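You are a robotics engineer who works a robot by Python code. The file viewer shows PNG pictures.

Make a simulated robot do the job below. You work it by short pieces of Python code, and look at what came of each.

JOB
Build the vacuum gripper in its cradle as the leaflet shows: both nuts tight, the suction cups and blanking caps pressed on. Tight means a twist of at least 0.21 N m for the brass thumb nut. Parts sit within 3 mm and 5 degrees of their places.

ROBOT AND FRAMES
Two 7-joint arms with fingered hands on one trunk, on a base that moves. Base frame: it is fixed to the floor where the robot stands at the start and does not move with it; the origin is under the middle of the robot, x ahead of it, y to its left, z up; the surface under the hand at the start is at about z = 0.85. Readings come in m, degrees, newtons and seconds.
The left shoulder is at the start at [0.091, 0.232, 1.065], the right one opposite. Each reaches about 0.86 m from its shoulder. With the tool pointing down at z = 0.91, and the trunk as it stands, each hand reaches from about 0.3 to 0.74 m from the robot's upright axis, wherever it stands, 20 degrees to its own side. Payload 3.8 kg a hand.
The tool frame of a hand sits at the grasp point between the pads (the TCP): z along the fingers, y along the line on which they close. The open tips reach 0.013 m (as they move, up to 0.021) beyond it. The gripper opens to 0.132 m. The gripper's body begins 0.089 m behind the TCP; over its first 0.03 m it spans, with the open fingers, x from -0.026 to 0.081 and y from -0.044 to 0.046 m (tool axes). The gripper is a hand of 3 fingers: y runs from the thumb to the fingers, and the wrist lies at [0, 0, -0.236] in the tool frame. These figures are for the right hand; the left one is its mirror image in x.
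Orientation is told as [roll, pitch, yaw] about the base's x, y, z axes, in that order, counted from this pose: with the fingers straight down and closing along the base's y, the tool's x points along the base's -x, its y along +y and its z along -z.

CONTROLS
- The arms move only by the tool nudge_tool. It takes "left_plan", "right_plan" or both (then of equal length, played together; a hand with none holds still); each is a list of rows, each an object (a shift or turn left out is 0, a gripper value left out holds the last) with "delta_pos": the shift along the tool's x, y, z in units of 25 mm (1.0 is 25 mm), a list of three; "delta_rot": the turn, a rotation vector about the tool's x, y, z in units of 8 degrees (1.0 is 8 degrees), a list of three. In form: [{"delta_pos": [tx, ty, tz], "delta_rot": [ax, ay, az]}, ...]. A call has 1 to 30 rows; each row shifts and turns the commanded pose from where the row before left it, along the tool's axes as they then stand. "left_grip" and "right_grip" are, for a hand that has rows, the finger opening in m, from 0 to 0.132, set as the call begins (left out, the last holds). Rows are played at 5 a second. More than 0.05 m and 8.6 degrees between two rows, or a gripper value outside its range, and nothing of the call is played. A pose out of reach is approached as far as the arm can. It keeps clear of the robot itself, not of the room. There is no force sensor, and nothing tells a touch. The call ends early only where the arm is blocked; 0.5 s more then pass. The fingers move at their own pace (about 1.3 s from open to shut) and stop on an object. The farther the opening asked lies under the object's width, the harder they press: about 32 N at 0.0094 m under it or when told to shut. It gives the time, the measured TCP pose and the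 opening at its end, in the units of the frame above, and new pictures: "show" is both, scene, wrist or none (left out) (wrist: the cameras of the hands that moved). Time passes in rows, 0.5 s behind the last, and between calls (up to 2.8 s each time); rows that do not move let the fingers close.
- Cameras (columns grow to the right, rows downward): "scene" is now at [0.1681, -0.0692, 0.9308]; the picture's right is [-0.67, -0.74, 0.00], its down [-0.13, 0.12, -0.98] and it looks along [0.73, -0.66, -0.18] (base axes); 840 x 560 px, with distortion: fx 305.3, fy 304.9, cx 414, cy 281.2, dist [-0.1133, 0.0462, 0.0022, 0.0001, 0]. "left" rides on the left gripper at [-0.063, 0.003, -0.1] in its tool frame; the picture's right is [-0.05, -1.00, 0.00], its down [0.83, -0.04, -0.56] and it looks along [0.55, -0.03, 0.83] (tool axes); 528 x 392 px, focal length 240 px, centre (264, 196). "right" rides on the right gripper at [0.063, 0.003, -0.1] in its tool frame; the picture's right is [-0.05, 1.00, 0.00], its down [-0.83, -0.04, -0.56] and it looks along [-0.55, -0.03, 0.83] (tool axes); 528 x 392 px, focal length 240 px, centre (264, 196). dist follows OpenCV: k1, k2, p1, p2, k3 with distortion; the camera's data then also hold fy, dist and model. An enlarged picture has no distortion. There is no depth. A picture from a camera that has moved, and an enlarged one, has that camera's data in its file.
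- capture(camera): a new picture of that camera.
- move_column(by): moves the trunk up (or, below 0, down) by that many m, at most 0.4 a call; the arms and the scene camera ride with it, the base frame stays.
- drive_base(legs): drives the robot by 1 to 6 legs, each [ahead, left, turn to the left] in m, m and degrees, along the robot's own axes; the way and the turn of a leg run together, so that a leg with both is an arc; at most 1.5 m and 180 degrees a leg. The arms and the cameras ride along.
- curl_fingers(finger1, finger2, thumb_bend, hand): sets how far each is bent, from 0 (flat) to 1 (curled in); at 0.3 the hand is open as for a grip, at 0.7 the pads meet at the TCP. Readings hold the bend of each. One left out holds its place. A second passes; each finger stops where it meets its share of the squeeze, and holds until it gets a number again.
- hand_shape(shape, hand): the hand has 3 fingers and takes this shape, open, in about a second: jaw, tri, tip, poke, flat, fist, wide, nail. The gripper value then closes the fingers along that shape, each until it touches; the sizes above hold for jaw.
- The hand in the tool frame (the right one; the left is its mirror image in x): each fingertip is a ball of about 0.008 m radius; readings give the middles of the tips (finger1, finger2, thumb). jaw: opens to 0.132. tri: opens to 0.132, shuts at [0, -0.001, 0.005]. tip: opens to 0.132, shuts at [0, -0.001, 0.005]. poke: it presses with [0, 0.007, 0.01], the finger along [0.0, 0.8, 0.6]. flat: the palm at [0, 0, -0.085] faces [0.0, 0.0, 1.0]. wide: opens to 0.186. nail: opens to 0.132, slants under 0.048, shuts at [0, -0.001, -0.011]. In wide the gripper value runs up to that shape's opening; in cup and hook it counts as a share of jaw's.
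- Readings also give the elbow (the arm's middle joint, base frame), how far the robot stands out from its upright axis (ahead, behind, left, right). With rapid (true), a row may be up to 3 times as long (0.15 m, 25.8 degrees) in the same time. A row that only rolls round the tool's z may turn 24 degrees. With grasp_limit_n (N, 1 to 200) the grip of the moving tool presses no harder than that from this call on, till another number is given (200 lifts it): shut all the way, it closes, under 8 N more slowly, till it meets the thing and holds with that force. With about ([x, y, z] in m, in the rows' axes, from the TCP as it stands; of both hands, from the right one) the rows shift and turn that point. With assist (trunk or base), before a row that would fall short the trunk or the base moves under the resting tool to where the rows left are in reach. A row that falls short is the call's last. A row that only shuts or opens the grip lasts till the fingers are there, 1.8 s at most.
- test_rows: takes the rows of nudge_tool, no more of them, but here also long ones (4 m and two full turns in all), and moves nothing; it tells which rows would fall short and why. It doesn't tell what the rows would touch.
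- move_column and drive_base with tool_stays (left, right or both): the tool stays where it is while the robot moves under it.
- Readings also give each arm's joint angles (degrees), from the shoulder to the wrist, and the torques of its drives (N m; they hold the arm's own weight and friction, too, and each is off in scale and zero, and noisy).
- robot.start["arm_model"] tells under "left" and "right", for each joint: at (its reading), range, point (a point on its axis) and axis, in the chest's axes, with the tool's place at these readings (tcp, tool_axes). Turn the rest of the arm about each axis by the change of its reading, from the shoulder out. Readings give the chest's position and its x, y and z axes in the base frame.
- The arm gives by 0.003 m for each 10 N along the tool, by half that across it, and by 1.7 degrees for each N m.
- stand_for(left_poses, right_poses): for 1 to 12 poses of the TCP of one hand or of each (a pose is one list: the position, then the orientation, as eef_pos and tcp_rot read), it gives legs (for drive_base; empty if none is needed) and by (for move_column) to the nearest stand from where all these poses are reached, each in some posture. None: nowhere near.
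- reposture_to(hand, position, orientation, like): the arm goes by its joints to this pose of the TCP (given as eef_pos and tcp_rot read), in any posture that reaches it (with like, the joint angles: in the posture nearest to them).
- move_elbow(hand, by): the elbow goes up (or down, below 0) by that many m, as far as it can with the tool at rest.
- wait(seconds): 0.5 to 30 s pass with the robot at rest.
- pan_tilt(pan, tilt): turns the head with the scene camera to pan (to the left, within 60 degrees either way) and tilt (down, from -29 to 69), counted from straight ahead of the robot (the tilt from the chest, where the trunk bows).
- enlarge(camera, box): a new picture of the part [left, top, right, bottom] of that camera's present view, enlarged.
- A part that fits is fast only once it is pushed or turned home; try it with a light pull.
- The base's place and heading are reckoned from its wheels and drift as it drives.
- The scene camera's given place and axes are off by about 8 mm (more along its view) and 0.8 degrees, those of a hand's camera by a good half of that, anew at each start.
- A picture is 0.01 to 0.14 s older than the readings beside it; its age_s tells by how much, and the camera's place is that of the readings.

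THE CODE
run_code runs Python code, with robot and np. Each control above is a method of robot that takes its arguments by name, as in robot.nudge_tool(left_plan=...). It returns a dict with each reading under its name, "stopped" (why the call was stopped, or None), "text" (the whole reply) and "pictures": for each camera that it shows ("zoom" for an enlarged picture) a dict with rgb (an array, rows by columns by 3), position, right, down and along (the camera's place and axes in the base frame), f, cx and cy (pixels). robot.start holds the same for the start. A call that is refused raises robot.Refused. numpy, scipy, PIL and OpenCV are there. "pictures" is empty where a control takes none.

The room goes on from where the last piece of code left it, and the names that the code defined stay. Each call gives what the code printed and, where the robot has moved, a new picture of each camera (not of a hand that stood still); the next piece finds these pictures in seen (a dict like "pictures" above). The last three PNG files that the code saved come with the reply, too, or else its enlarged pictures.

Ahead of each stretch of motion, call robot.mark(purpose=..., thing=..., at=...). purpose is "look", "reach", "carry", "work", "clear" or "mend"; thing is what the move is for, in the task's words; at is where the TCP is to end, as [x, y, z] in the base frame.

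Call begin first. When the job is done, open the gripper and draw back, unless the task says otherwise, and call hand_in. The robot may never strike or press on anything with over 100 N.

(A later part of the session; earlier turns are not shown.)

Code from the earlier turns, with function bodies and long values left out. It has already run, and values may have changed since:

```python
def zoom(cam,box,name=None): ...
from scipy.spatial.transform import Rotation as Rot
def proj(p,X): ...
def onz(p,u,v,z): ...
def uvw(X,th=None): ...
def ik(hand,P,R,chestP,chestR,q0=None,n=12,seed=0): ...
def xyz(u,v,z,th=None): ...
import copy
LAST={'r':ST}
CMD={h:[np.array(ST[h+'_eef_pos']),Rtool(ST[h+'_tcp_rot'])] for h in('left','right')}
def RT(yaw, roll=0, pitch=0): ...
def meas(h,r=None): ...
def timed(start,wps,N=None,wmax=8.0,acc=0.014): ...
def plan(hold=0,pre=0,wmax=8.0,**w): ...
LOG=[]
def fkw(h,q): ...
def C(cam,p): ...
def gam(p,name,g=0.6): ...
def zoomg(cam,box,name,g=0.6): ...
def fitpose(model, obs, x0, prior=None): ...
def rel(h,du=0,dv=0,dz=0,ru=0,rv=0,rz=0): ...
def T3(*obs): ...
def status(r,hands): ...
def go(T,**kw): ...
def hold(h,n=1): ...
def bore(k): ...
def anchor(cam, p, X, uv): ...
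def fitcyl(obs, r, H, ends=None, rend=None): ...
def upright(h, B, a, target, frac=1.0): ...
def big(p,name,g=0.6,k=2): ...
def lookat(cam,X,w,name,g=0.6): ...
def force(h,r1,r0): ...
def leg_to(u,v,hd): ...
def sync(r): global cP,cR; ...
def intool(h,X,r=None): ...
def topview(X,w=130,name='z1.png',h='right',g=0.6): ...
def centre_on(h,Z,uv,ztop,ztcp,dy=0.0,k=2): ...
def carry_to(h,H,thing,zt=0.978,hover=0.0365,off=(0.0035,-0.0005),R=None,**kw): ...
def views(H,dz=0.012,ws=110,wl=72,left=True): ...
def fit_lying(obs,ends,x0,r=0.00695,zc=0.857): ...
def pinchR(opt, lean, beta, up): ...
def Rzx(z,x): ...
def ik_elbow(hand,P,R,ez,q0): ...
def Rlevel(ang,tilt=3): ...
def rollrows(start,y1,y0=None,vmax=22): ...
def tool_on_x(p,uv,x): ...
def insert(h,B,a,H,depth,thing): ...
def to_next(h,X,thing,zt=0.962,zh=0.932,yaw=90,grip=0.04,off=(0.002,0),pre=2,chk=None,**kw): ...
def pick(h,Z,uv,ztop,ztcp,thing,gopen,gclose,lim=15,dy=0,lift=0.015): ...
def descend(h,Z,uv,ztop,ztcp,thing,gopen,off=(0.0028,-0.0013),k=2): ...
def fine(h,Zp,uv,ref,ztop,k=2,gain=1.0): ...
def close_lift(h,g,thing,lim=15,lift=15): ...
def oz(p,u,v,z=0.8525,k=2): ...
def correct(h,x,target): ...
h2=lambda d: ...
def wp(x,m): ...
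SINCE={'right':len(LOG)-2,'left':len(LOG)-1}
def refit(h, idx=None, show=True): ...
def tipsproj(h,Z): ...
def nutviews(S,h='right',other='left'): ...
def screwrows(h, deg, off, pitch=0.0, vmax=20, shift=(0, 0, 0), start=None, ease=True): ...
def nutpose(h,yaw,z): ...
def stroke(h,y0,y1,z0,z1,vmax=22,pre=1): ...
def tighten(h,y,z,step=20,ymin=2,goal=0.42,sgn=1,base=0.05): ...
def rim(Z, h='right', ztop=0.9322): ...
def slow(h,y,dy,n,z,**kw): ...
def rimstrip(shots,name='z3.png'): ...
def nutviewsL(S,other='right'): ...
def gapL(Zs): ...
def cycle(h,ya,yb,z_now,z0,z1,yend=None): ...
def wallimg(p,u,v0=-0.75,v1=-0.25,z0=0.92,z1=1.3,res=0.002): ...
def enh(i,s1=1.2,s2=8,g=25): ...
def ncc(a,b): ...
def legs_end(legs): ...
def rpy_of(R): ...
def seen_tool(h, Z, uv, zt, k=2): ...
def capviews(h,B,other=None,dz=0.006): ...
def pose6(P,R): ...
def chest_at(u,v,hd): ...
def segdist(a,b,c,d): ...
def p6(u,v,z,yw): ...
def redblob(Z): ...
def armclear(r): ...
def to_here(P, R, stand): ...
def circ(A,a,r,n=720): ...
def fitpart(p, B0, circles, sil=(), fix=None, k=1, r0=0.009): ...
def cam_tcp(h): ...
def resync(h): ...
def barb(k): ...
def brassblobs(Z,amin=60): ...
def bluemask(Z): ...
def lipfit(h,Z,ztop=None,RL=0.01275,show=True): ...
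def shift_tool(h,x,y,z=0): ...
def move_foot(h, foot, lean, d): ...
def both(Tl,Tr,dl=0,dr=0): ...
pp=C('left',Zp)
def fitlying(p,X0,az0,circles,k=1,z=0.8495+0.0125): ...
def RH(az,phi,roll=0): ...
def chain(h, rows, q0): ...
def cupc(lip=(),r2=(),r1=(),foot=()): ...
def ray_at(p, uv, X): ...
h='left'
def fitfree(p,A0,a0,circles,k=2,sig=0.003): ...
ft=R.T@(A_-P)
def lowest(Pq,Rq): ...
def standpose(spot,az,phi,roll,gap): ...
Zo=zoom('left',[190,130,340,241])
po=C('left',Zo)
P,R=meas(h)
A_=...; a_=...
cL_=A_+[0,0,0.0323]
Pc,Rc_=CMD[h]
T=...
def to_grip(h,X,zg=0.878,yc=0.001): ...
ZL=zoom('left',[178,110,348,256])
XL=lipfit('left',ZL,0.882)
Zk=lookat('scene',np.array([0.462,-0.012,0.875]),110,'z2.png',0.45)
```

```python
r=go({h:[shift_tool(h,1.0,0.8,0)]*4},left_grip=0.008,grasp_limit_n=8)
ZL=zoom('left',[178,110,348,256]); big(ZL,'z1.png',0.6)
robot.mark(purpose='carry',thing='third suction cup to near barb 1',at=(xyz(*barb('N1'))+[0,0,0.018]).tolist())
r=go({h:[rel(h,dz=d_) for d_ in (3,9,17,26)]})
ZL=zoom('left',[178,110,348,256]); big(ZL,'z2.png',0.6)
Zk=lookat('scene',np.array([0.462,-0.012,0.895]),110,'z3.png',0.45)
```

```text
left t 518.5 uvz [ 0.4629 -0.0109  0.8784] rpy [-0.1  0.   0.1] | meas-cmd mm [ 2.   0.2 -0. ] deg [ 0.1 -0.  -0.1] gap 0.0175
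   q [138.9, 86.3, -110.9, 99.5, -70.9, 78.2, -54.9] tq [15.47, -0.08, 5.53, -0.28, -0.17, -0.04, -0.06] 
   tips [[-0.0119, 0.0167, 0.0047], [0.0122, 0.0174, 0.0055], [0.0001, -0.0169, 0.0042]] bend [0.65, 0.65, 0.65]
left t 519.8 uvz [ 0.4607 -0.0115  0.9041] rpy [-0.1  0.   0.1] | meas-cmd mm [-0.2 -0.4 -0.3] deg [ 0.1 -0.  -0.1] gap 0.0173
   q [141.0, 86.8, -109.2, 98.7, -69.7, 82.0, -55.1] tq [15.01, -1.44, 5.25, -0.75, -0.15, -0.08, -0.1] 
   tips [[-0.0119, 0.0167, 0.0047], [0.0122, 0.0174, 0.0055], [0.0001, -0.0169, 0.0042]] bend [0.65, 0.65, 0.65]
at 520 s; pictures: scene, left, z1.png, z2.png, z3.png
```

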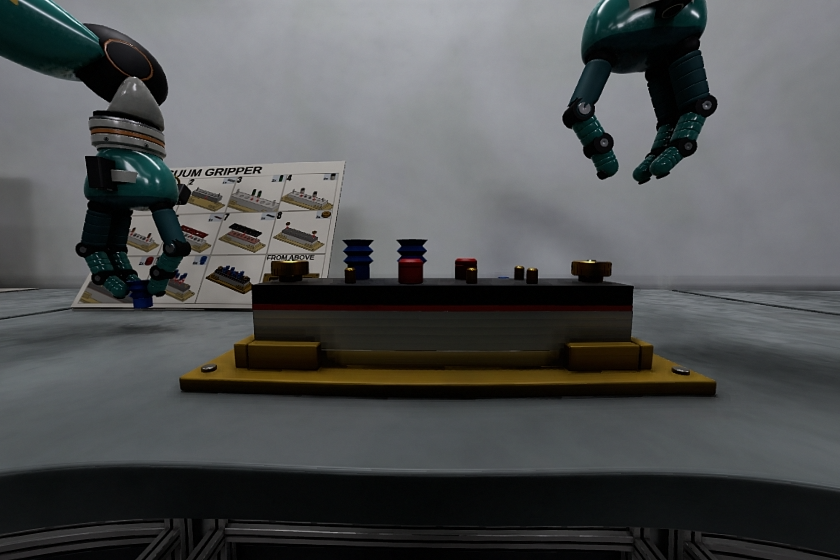

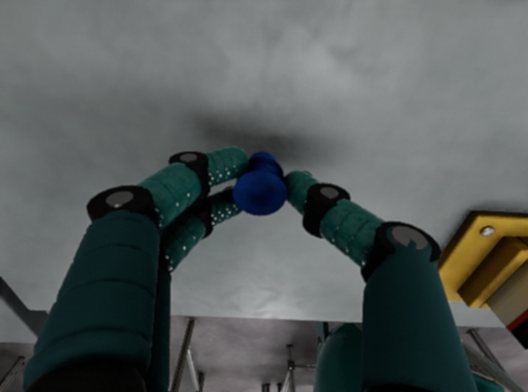

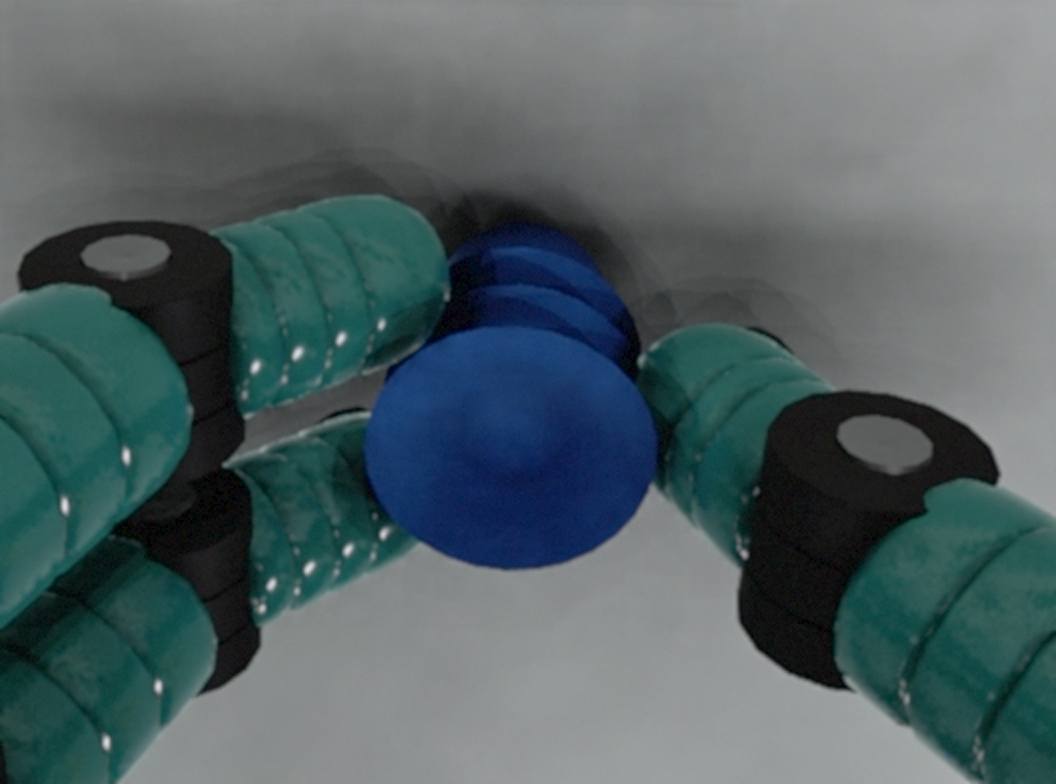

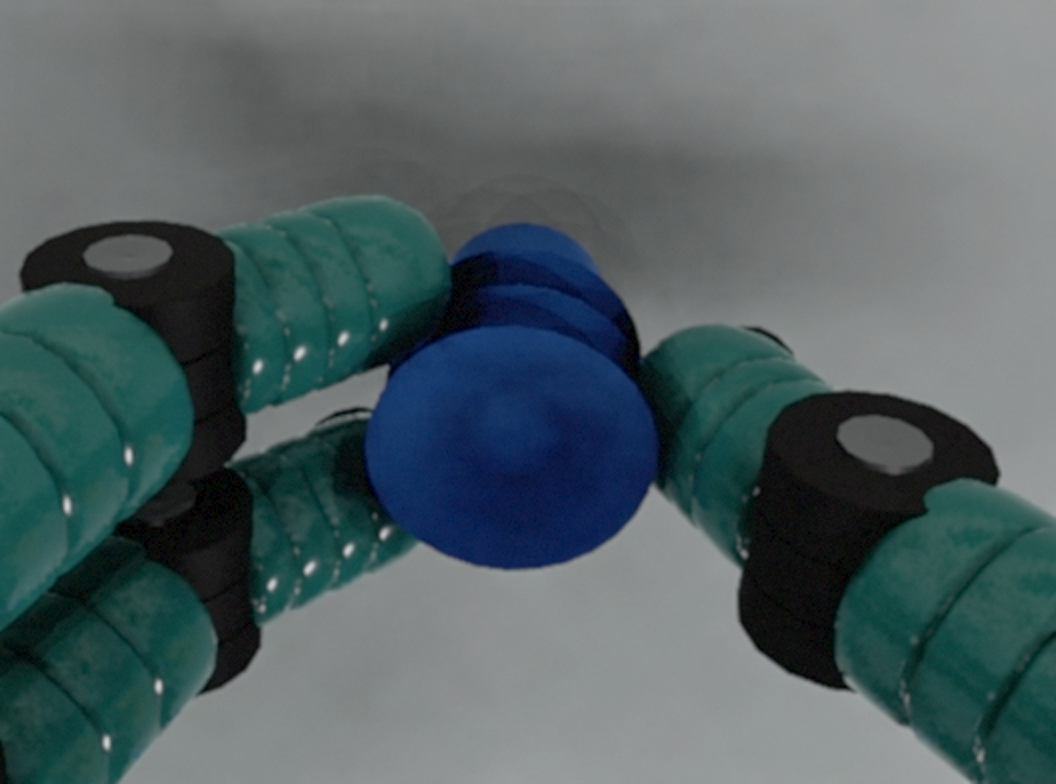

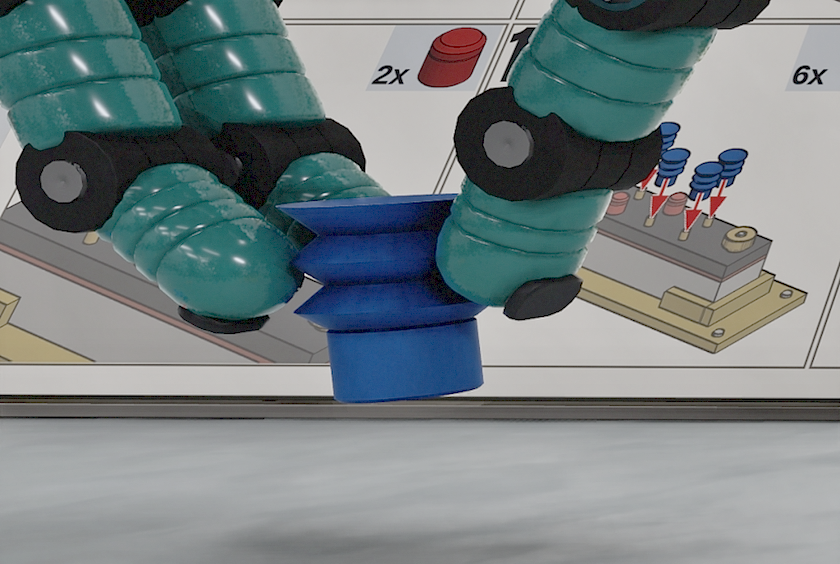

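```python
refit('left',idx=list(range(len(LOG)-4,len(LOG))))
XN1=onz(pp,385/2,309/2,0.9275); print('N1 by left camera',uvw(XN1))
B=barb('N1'); PtL=XN1+xyz(0.0005,-0.0005,0.0287+0.008)
Pl=CMD['left'][0]
T=plan(left=[(xyz(0.43,-0.07,0.995),RT(0),0.035,0.04),(PtL+[0,0,0.035],RT(0),0.035,0.015),(PtL,RT(0),0.010,0)]); print(len(T['left']))
r=go(T)
Zs=lookat('scene',B+[0,-0.01,0.017],180,'z1.png',0.45); ps=C('scene',Zs)
Zo=zoom('left',[204,130,324,219]); big(Zo,'z2.png',0.5); po=C('left',Zo)
Zp=zoom('left',[150,70,490,250]); big(Zp,'z3.png',0.45); pp=C('left',Zp)
```

```text
refit left [ 1.2 -0.3 -0.1] [-0.1  -0.01  0.09] rms 0.88
N1 by left camera [ 0.3467 -0.2895  0.9275]
15
left t 523.3 uvz [ 0.3477 -0.2912  0.9665] rpy [-0.1  0.   0.1] | meas-cmd mm [ 0.5 -1.2  2.3] deg [ 0.1 -0.  -0.1] gap 0.0181
   q [149.9, 58.2, -93.2, 114.2, -59.2, 81.1, -8.1] tq [16.6, 2.15, 4.81, -1.21, -0.18, -0.08, -0.05] 
   tips [[-0.0123, 0.0142, 0.0045], [0.0115, 0.0176, 0.0047], [0.0001, -0.0169, 0.0042]] bend [0.67, 0.64, 0.65]
at 523 s; pictures: scene, left, z1.png, z2.png, z3.png
```

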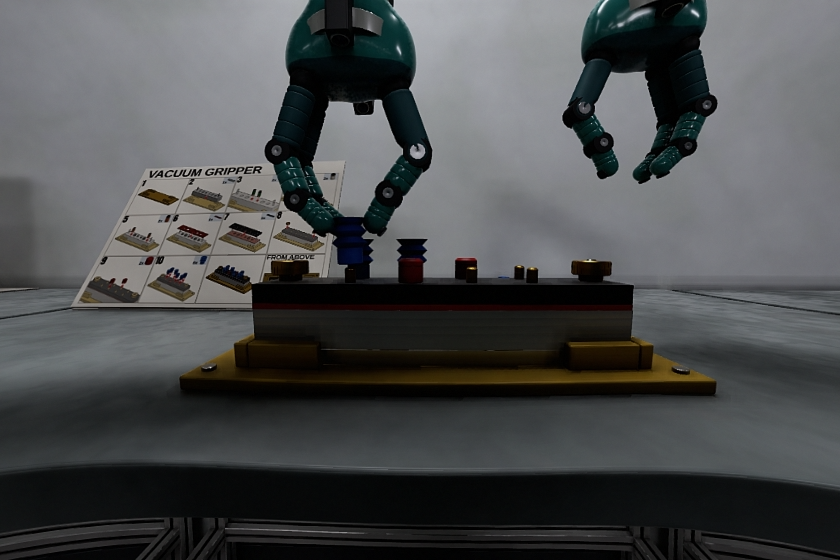

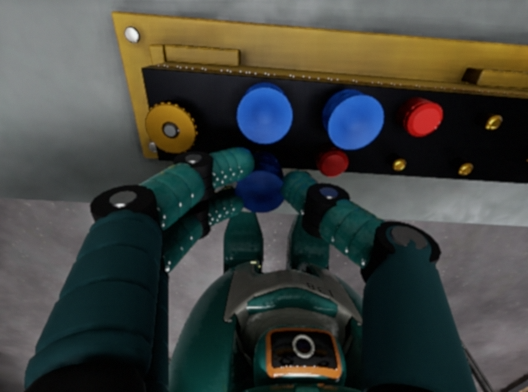

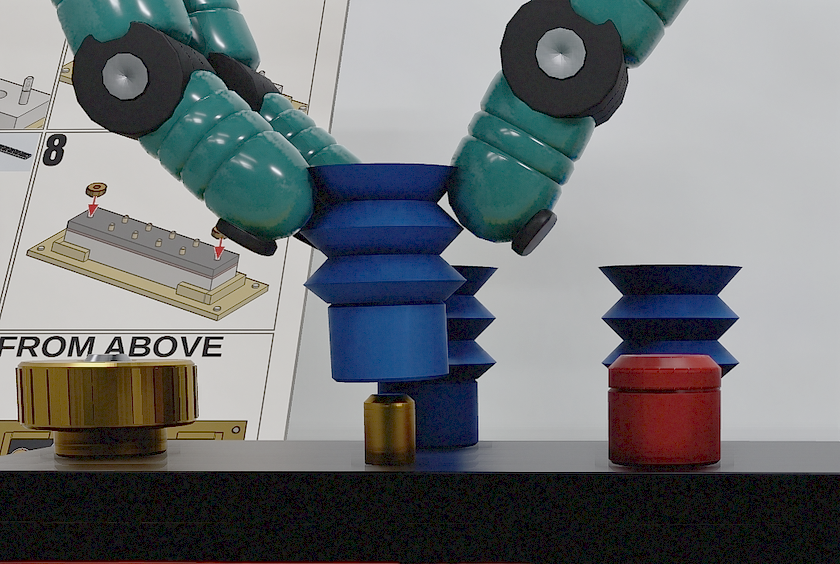

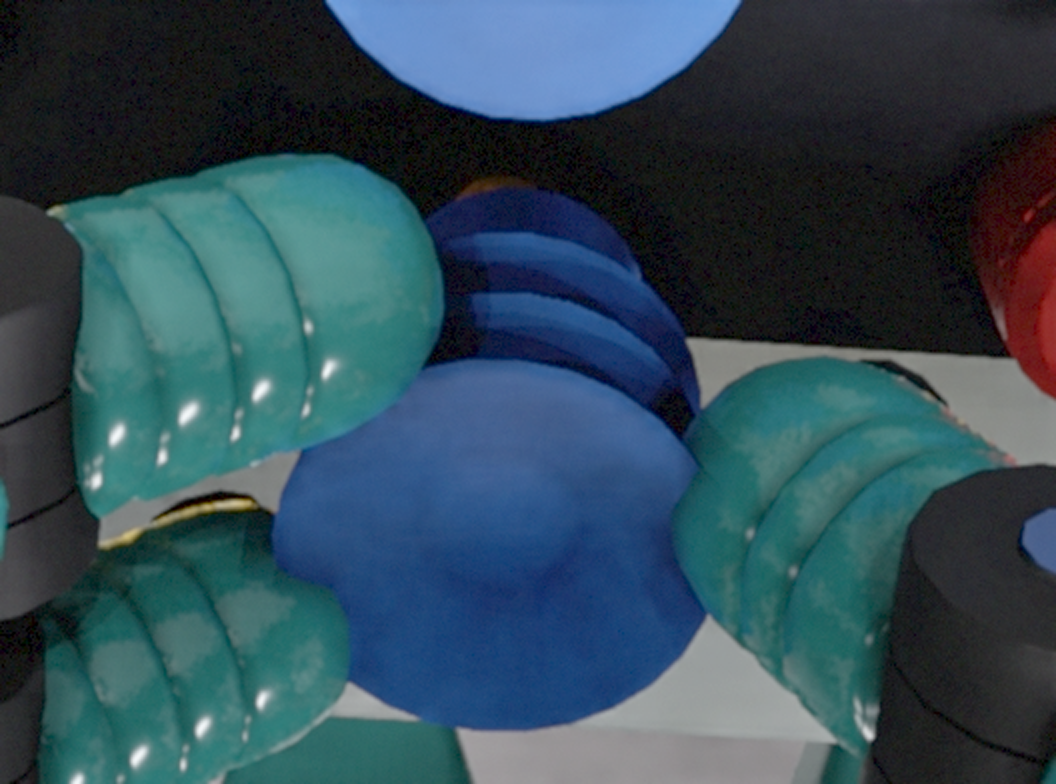

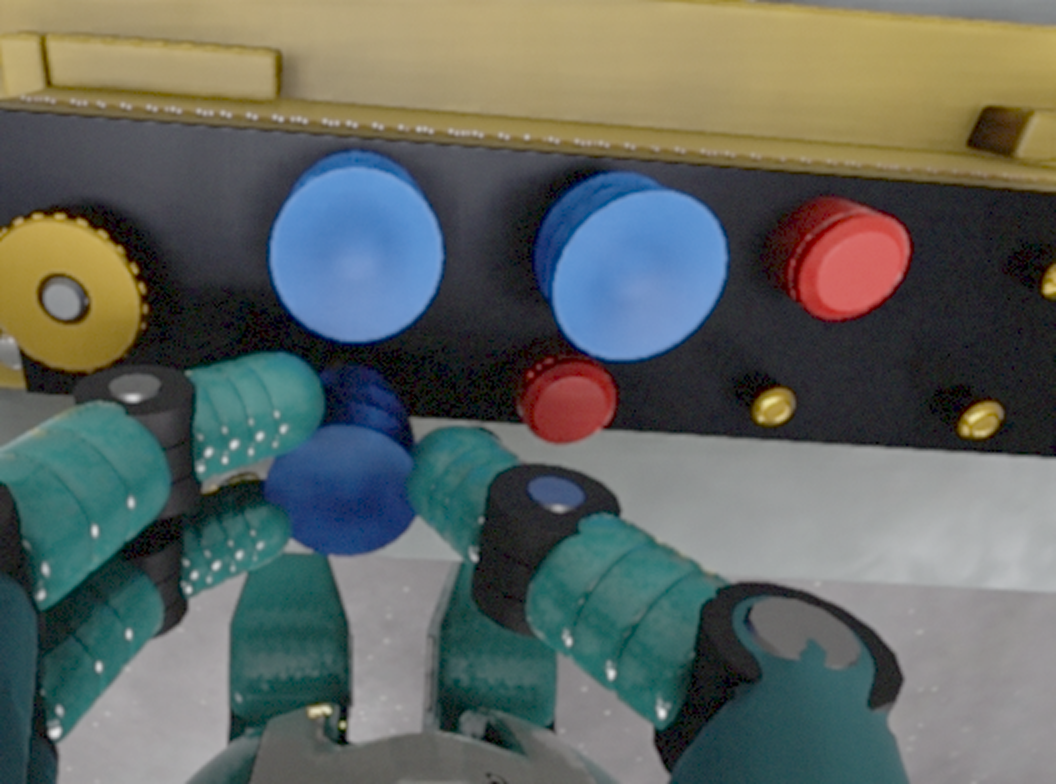

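```python
P,R=meas(h)
A_,a_=fitfree(po,P+R@[0.002,0,0.036],np.array([0,0,1.]),cupc([(273,530),(490,359),(500,729),(330,420),(640,410),(400,710),(650,676),(700,620)],[(500,292),(600,311),(670,365)],[(500,231),(590,247),(670,305),(697,385)],[(520,187),(450,202),(590,208),(635,262)]))
print('foot',uvw(A_),'axis',uvw(a_))
N3_=uvw(onz(pp,773/2,409/2,0.9275)); N4_=uvw(onz(pp,981/2,422/2,0.9275)); N2_=uvw(onz(pp,570/2,405/2,0.9332)); F1_=uvw(onz(pp,357/2,254/2,0.949)); print(N2_,N3_,N4_,F1_, np.linalg.norm(N3_-N4_))
print('barb far rim',uvw(onz(po,500/2,177/2,0.9262)))
Zq=robot.capture(camera='scene')['pictures']['scene']; Zs2=lookat('scene',B+[0,-0.01,0.017],180,'z1.png',0.45)
```

```text
rms 1.83
foot [ 0.3441 -0.291   0.9313] axis [-0.0139  0.0354  0.9993]
[ 0.3475 -0.334   0.9332] [ 0.3464 -0.3779  0.9275] [ 0.3461 -0.4222  0.9275] [ 0.3783 -0.2901  0.949 ] 0.04426730606418451
barb far rim [ 0.3511 -0.2893  0.9262]
at 523 s; pictures: z1.png
```

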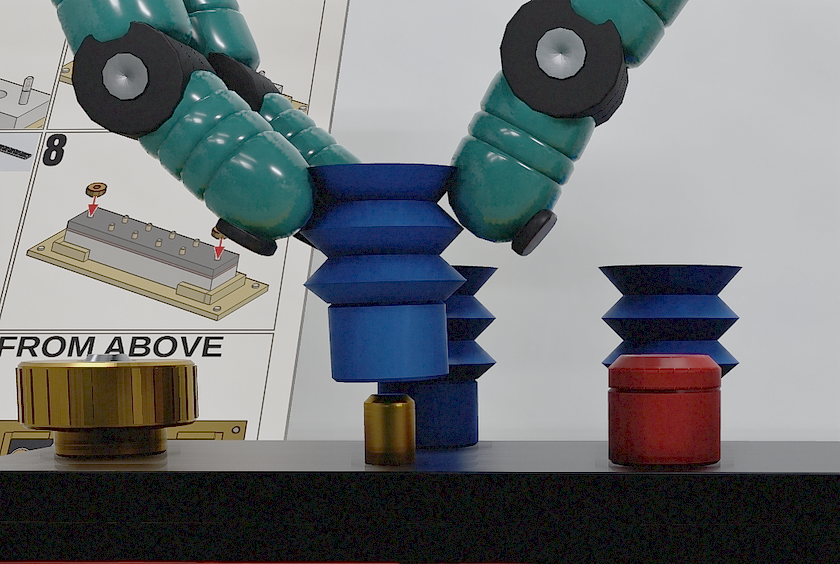

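```python
robot.mark(purpose='work',thing='press third suction cup onto near barb 1',at=(CMD[h][0]-[0,0,0.015]).tolist())
r0=LAST['r']
r=go({h:[rel(h,2.2,0.7,1),rel(h,3.7,1.2,1),rel(h,3.7,1.2,-1.5),rel(h,3.5,1.1,-5),rel(h,3.3,1.0,-8.5)]}); print(force(h,r,r0))
Zs=lookat('scene',B+[0,-0.01,0.017],180,'z1.png',0.45); ps=C('scene',Zs)
Zo=zoom('left',[204,130,324,219]); big(Zo,'z2.png',0.5); po=C('left',Zo)
```

```text
left t 524.8 uvz [ 0.3504 -0.2894  0.9561] rpy [-0.1  0.   0.1] | meas-cmd mm [-0.1 -0.3  0.4] deg [ 0.1 -0.  -0.1] gap 0.0173
   q [149.3, 58.1, -94.7, 114.6, -60.1, 79.6, -8.5] tq [16.83, 1.74, 4.77, -1.26, -0.25, -0.05, -0.07] 
   tips [[-0.012, 0.0131, 0.0045], [0.0118, 0.0156, 0.0053], [0.0003, -0.0147, 0.0034]] bend [0.68, 0.65, 0.65]
[ 0.2  0.1 -0. ]
at 525 s; pictures: scene, left, z1.png, z2.png
```

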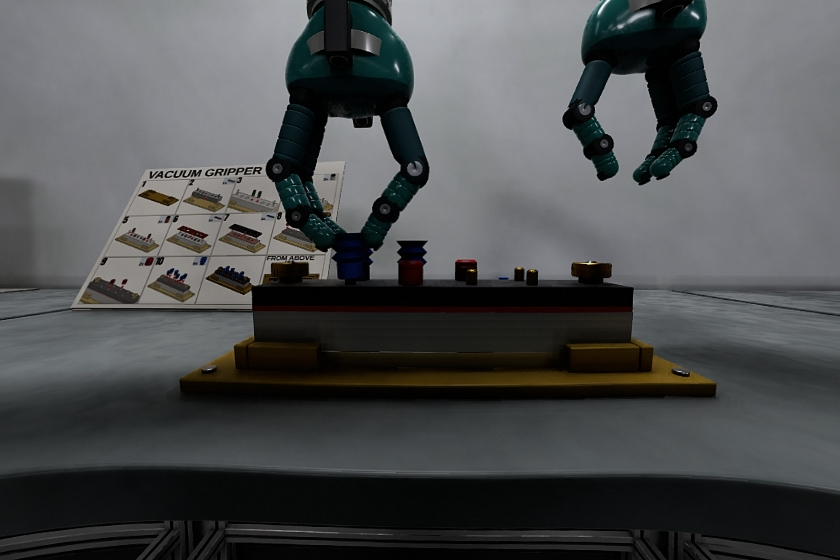

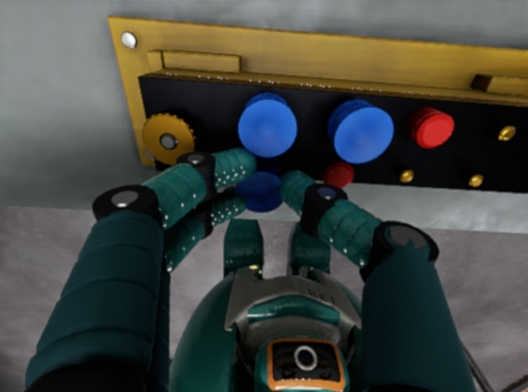

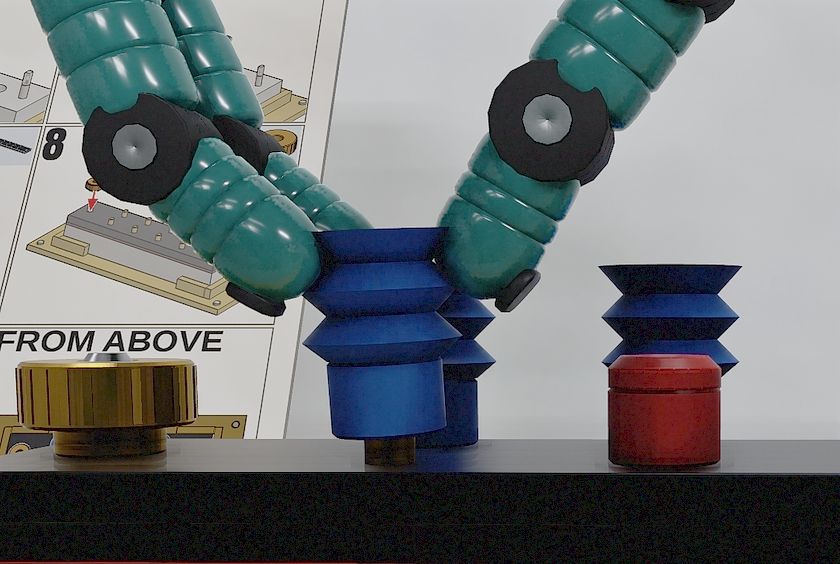

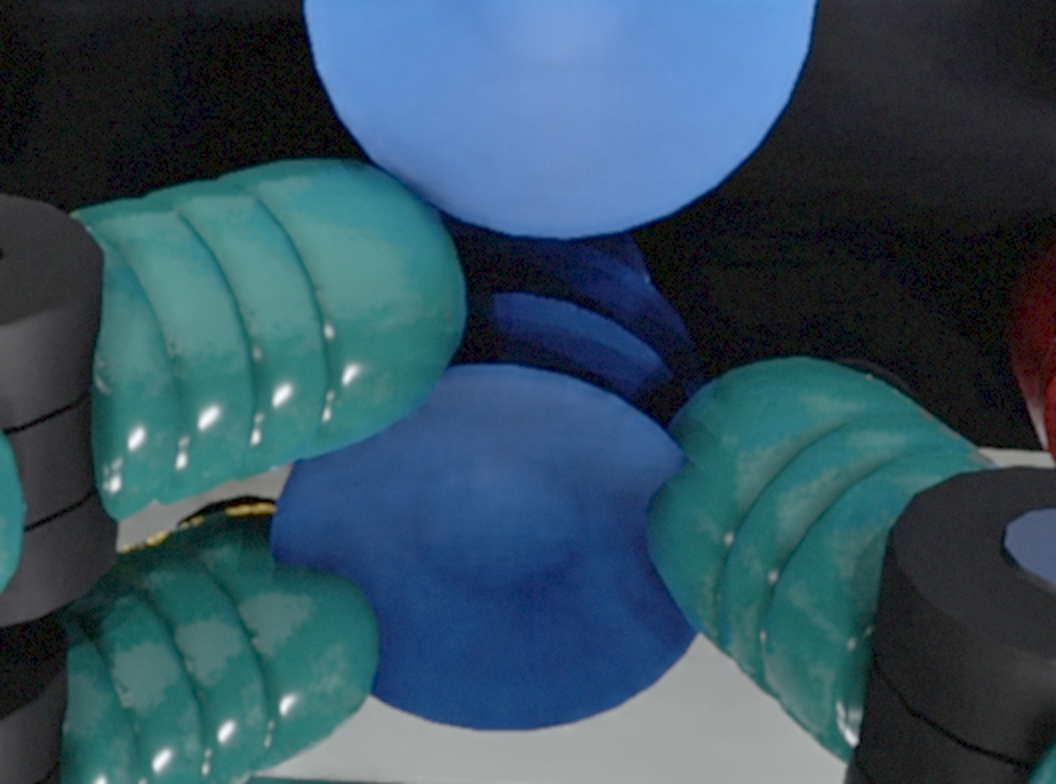

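```python
r=go({h:[rel(h,-0.5,-0.3,-1),rel(h,-1.2,-0.7,-3),rel(h,-1.6,-0.8,-5),rel(h,-1.6,-0.8,-7),rel(h,-1.6,-0.8,-9),rel(h,-1.6,-0.8,-10),rel(h,-1.6,-0.8,-10)]},left_grip=0.008,grasp_limit_n=13); print(force(h,r,r0))
Zs=lookat('scene',B+[0,-0.01,0.017],180,'z1.png',0.45); ps=C('scene',Zs)
Zo=zoom('left',[204,130,324,219]); big(Zo,'z2.png',0.5); po=C('left',Zo)
```

```text
left t 526.3 uvz [ 0.3513 -0.2901  0.9506] rpy [ 0.  -0.3  0.1] | meas-cmd mm [ 2.4 -0.3  4.9] deg [-0.  -0.3 -0.1] gap 0.0159
   q [148.8, 57.6, -94.8, 114.9, -61.0, 79.0, -7.8] tq [12.24, -0.59, 3.54, 0.26, 0.16, -1.0, -0.06] 
   tips [[-0.0122, 0.0115, 0.0035], [0.0122, 0.0159, 0.0042], [0.0002, -0.0144, 0.0037]] bend [0.68, 0.65, 0.66]
[ -0.9  -4.3 -10.7]
at 526 s; pictures: scene, left, z1.png, z2.png
```

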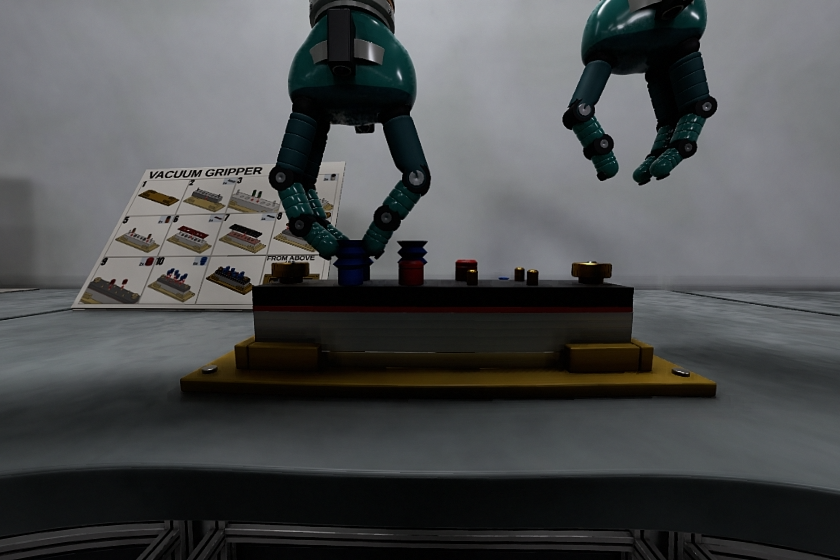

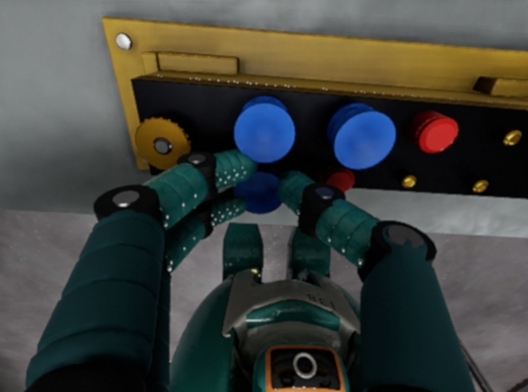

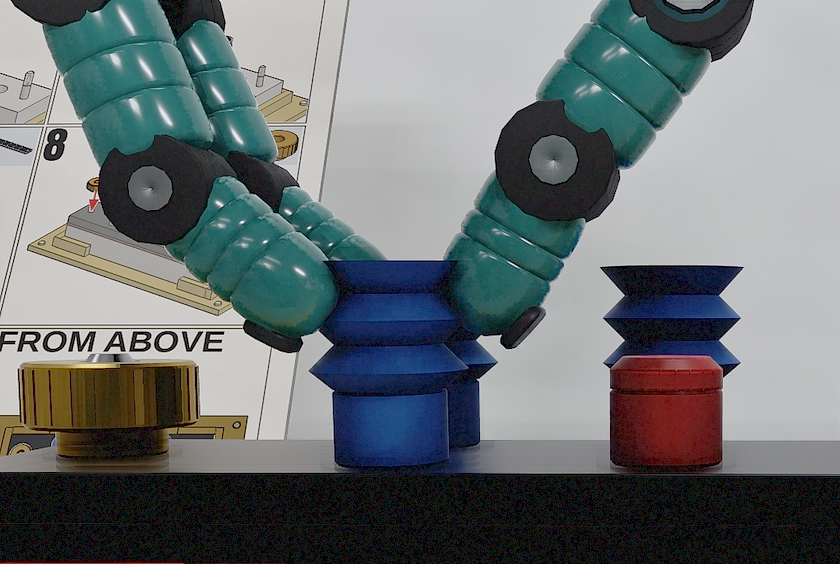

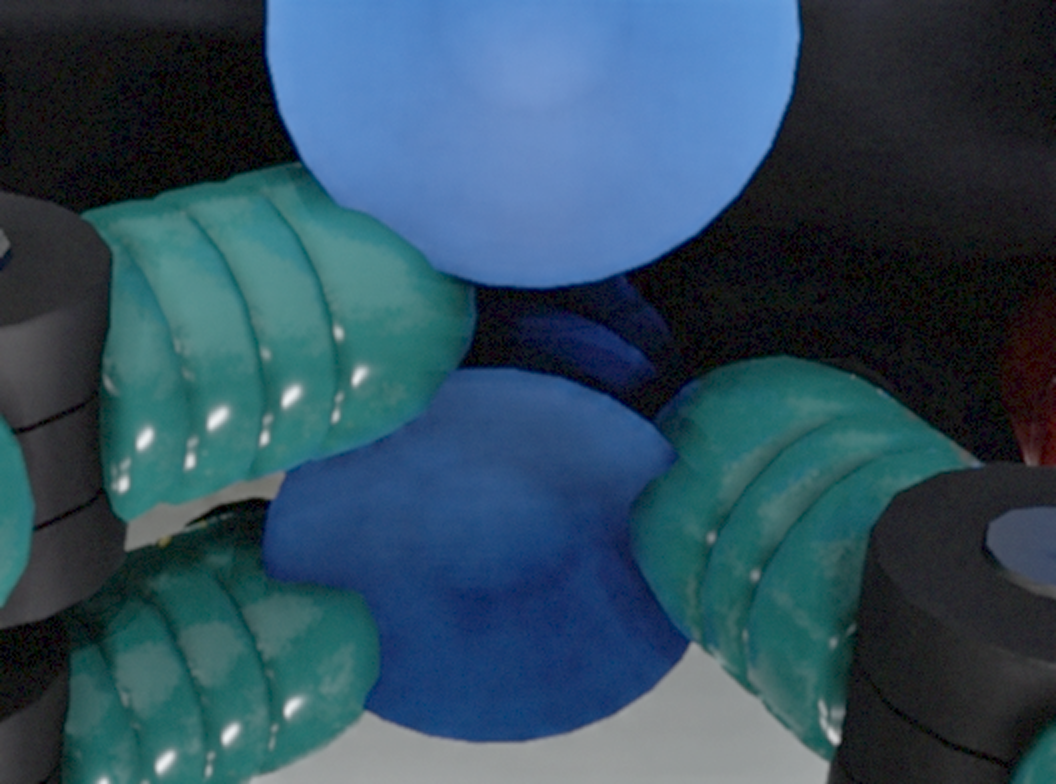

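```python
robot.mark(purpose='work',thing='light pull on the third suction cup',at=(CMD[h][0]+[0,0,0.007]).tolist())
r=go({h:[rel(h,0.5,0.3,d_) for d_ in (3,5.5,7.5)]}); print(force(h,r,r0))
Zs=lookat('scene',B+[0,-0.01,0.017],180,'z1.png',0.45)
```

```text
left t 527.2 uvz [ 0.3505 -0.29    0.9514] rpy [0.  0.  0.1] | meas-cmd mm [ 1.1 -0.5 -1.8] deg [ 0.   0.  -0.1] gap 0.0153
   q [148.8, 57.8, -94.6, 114.8, -60.6, 79.3, -8.0] tq [18.85, 2.74, 6.11, -1.39, 0.25, 0.12, -0.06] 
   tips [[-0.0122, 0.0115, 0.0035], [0.0123, 0.0159, 0.0043], [0.0, -0.0145, 0.0041]] bend [0.68, 0.65, 0.66]
[-1.9  0.7  5.8]
at 527 s; pictures: scene, z1.png
```

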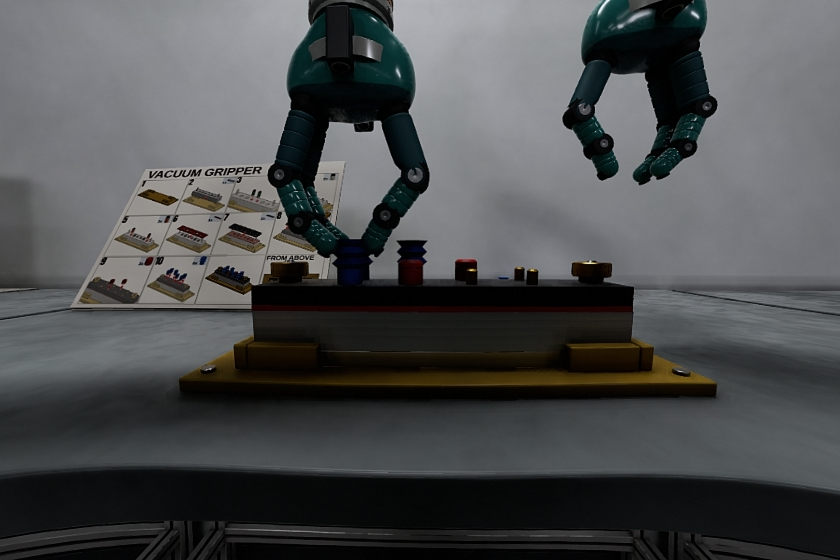

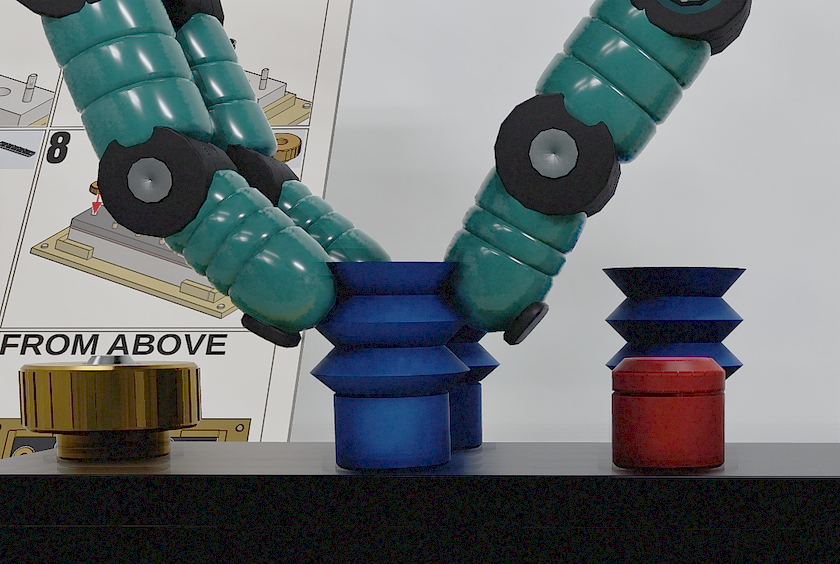

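```python
PL=xyz(0.34,-0.15,1.04)
robot.mark(purpose='clear',thing='third suction cup',at=PL.tolist())
pre=[rel(h,-0.5,0,1),rel(h,-1,0,4),rel(h,-1,0,10)]
Tl=pre+timed(pre[-1],[(pre[-1][0]+[0,0,0.05],RT(0),0.025,0.02),(PL,RT(0),0.04,0)])
r=go({'left':Tl},left_grip=0.028,grasp_limit_n=200)
Zs=lookat('scene',barb('N2')+[0,0,0.017],260,'z1.png',0.45)
x,y,h0=r['robot x, y, heading']; cP=np.array(r['chest position']); cR=np.array(r['chest axes']).T; Q0=Rot.from_euler('z',h0,degrees=True).as_matrix()
cPr=Q0.T@(cP-[x,y,0]); cRr=Q0.T@cR; sv=(cP.copy(),cR.copy())
cups={'a':(0.8225,-0.528),'b':(0.7575,-0.569),'c':(0.754,-0.657)}
for st in [(0.015,-0.575,45),(0.03,-0.56,45),(0.03,-0.53,50),(0.04,-0.55,40)]:
    cP,cR=chest_at(*st); print(st,'shoulder',uvw(fkw('right',np.array(r['right_joint angles']))[2][1]).round(3))
    for nm,P_,yw in [('a',xyz(*cups['a'],0.873),35),('a hi',xyz(*cups['a'],0.93),35),('c',xyz(*cups['c'],0.873),170),('N3',xyz(0.346,-0.374,0.94),180),('N4',xyz(0.346,-0.418,0.94),145),('N4 hi',xyz(0.346,-0.418,1.0),145),('F4',xyz(0.376,-0.418,0.94),180)]:
        o=ik('right',P_,RT(yw),cP,cR,q0=np.array([125,60,-70,100,-65,95,20.]))[0]; print('   ',nm,'err %.2f'%o[0],o[1].round(0))
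cP,cR=sv
```

```text
left t 529.7 uvz [ 0.34   -0.1513  1.0405] rpy [-0.1  0.   0.1] | meas-cmd mm [ 0.  -1.3  0.5] deg [ 0.1 -0.  -0.1] gap 0.0282
   q [151.7, 82.0, -87.3, 116.2, -54.9, 98.3, -23.1] tq [12.59, -1.9, 4.59, -1.78, -0.21, 0.02, 0.03] 
   tips [[-0.0123, 0.0211, 0.0055], [0.0119, 0.0223, 0.0054], [0.0001, -0.0229, 0.0042]] bend [0.62, 0.62, 0.61]
(0.015, -0.575, 45) shoulder [ 0.243 -0.675  1.055]
    a err 0.00 [115.  77. -90.  42. -75.  90.  91.]
    a hi err 0.00 [123.  75. -93.  36. -75.  96.  88.]
    c err 0.00 [ 91. 106. -66.  79. -75.  87. -37.]
    N3 err 0.00 [134.  65. -77. 125. -67.  88.  45.]
    N4 err 0.00 [132.  71. -73. 133. -65.  89.  82.]
    N4 hi err 0.00 [139.  72. -70. 127. -57.  95.  79.]
    F4 err 0.00 [131.  75. -74. 131. -66.  90.  40.]
(0.03, -0.56, 45) shoulder [ 0.258 -0.66   1.055]
    a err 0.00 [115.  83. -88.  53. -75.  89.  95.]
    a hi err 0.00 [123.  82. -91.  48. -75.  96.  93.]
    c err 0.00 [ 65. 110. -42.  83. -72.  85. -37.]
    N3 err 0.00 [134.  65. -75. 129. -66.  88.  49.]
    N4 err 0.00 [132.  71. -71. 137. -63.  89.  86.]
    N4 hi err 0.00 [138.  72. -67. 131. -55.  95.  83.]
    F4 err 0.00 [131.  76. -72. 135. -64.  90.  44.]
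(0.03, -0.53, 50) shoulder [ 0.266 -0.609  1.055]
    a err 0.00 [107.  96. -82.  61. -75.  89.  94.]
    a hi err 0.00 [117.  96. -85.  57. -78.  96.  93.]
    c err 0.00 [ 68. 124. -62.  86. -59.  74. -47.]
    N3 err 0.00 [130.  75. -69. 138. -63.  90.  53.]
    N4 err 0.13 [ 98.  62. -26. 144. -60. 115. 104.]
    N4 hi err 0.00 [134.  82. -59. 139. -49.  97.  88.]
    F4 err 0.00 [124.  87. -62. 143. -61.  93.  47.]
(0.04, -0.55, 40) shoulder [ 0.258 -0.669  1.055]
    a err 0.00 [121.  77. -98.  52. -70.  86.  94.]
    a hi err 0.00 [125.  76. -93.  47. -74.  95.  93.]
    c err 0.00 [ 97. 104. -70.  84. -76.  87. -35.]
    N3 err 0.00 [135.  59. -75. 127. -66.  88.  48.]
    N4 err 0.00 [134.  65. -72. 135. -64.  88.  85.]
    N4 hi err 0.00 [140.  66. -68. 129. -55.  94.  82.]
    F4 err 0.00 [133.  70. -73. 133. -65.  89.  43.]
at 530 s; pictures: scene, left, z1.png
```

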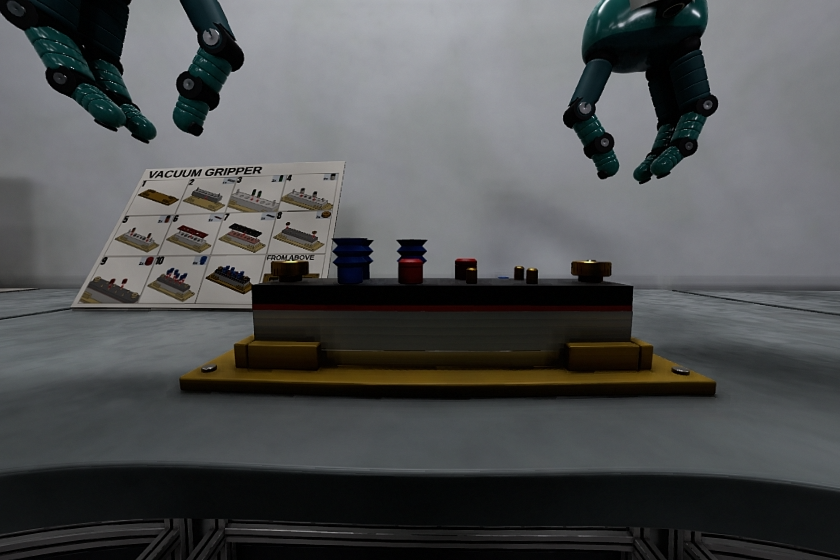

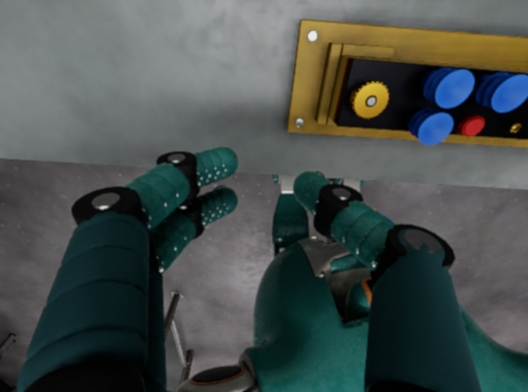

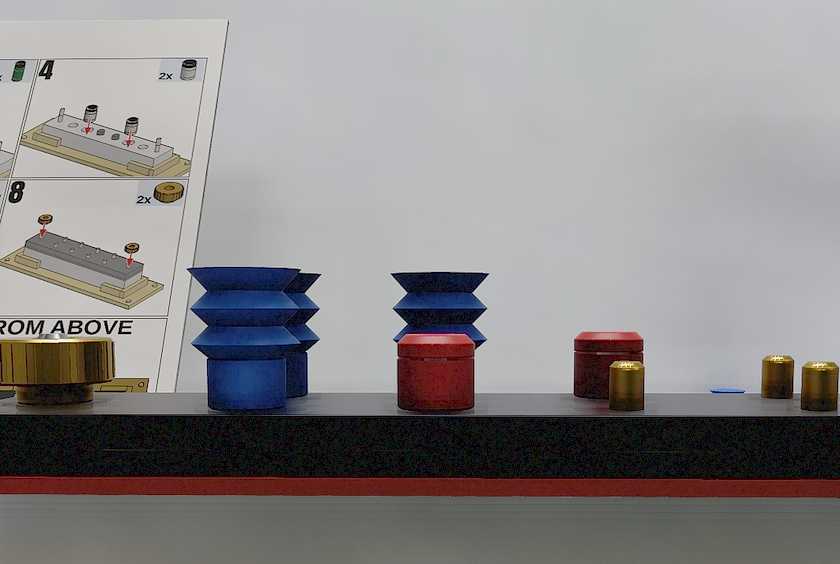

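```python
robot.mark(purpose='reach',thing='fourth suction cup (far right)',at=xyz(*cups['c'],0.873).tolist())
GS=(0.025,-0.57,43); L=leg_to(*GS); print(L,[legs_end([np.array(L)*f]) for f in (.25,.5,.75,1)])
r=robot.drive_base(legs=[L]); print(r['stopped']); sync(r)
r=robot.pan_tilt(pan=-33,tilt=6); sync(r); print(r['head pan, tilt'])
SINCE['left']=SINCE['right']=len(LOG); LOG.append(({k:v for k,v in r.items() if k!='pictures'},copy.deepcopy(CMD))); status(r,['left','right'])
p=r['pictures']['scene']; print(uvw(p['position']),uvw(p['along']),uvw(p['right']))
```

```text
[-0.0069181916064837996, -0.23743214580911268, 42.11445283065682] [(array([-0.051, -0.411]), np.float64(11.4)), (array([-0.035, -0.469]), np.float64(21.9)), (array([-0.01 , -0.522]), np.float64(32.5)), (array([ 0.025, -0.57 ]), np.float64(43.0))]
None
robot [ 0.0205 -0.5647  0.    ] 43.18554716934318 chest [-0.1266, -0.5191, 1.0441] [0.545, 0.28, 0.521, 0.504]
robot [ 0.0205 -0.5647  0.    ] 43.18554716934318 chest [-0.1272, -0.5187, 1.0456] [0.544, 0.28, 0.522, 0.503]
[-33.0, 6.1]
left t 533.6 uvz [ 0.1802 -0.1482  1.0399] rpy [ 0.   0.  42.5] | meas-cmd mm [0. 0. 0.] deg [0. 0. 0.] gap 0.0282
   q [151.7, 82.0, -87.3, 116.2, -55.0, 98.3, -23.0] tq [12.83, -1.48, 4.36, -1.61, -0.18, -0.08, -0.06] 
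   tips [[-0.0123, 0.0211, 0.0055], [0.0119, 0.0223, 0.0054], [0.0001, -0.0229, 0.0042]] bend [0.62, 0.62, 0.61]
right t 533.6 uvz [ 0.481  -0.3855  1.0211] rpy [  -0.2    0.1 -137.8] | meas-cmd mm [0. 0. 0.] deg [0. 0. 0.] gap 0.026
   q [131.5, 74.5, -68.0, 106.7, -65.0, 105.0, -22.5] tq [12.2, 1.54, 5.26, -2.11, -0.03, 0.1, 0.05] 
   tips [[0.012, 0.0211, 0.0049], [-0.0121, 0.0197, 0.0051], [-0.0001, -0.0206, 0.0042]] bend [0.62, 0.63, 0.62]
[ 0.1874 -0.4836  0.9334] [ 0.9788  0.1753 -0.1057] [ 0.1763 -0.9843  0.    ]
at 534 s; pictures: scene, right, left
```

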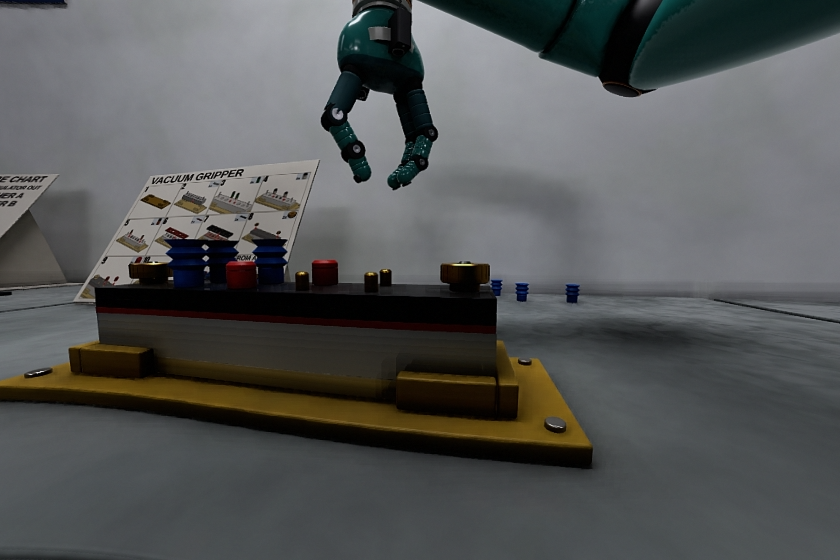

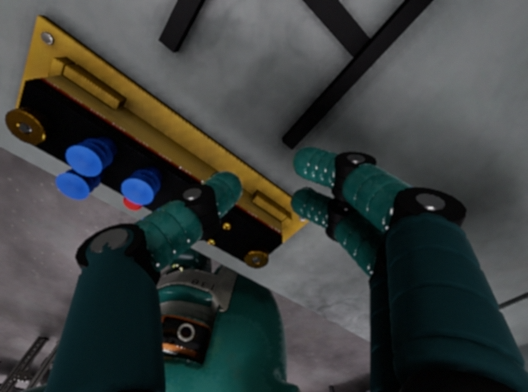

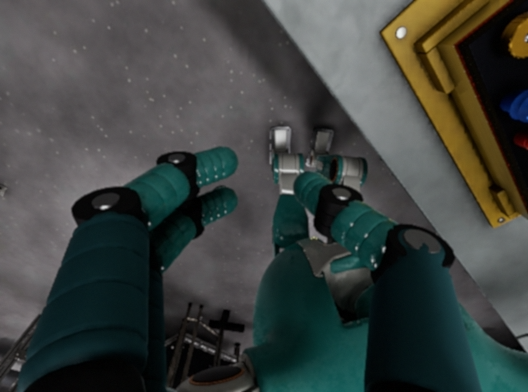

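```python
for h_ in('left','right'):
    P_,R_=resync(h_); print(h_,uvw(P_),uvw(CMD[h_][0]))
Zs=zoom('scene',[280,230,420,323]); gam(Zs,'z1.png',0.45); ps=C('scene',Zs)
Zc=zoom('scene',[470,250,610,343]); gam(Zc,'z2.png',0.5); pc=C('scene',Zc)
Zp=zoom('right',[180,200,290,282]); big(Zp,'z3.png',0.5); pp=C('right',Zp)
print({k:proj(ps,xyz(*barb(k))).round(0) for k in ('N3','N4','F4')},{k:(proj(pp,xyz(*barb(k)))*2).round(0) for k in ('N4','F4')})
print({k:proj(pc,xyz(*v,0.8495)).round(0) for k,v in cups.items()})
```

```text
left [ 0.1778 -0.149   1.0391] [ 0.1802 -0.1482  1.0399]
right [ 0.4784 -0.3882  1.0222] [ 0.481  -0.3855  1.0211]
{'N3': array([120., 255.]), 'N4': array([531., 260.]), 'F4': array([617., 242.])} {'N4': array([309., 369.]), 'F4': array([457., 214.])}
{'a': array([140., 273.]), 'b': array([287., 304.]), 'c': array([584., 313.])}
at 534 s; pictures: z1.png, z2.png, z3.png
```

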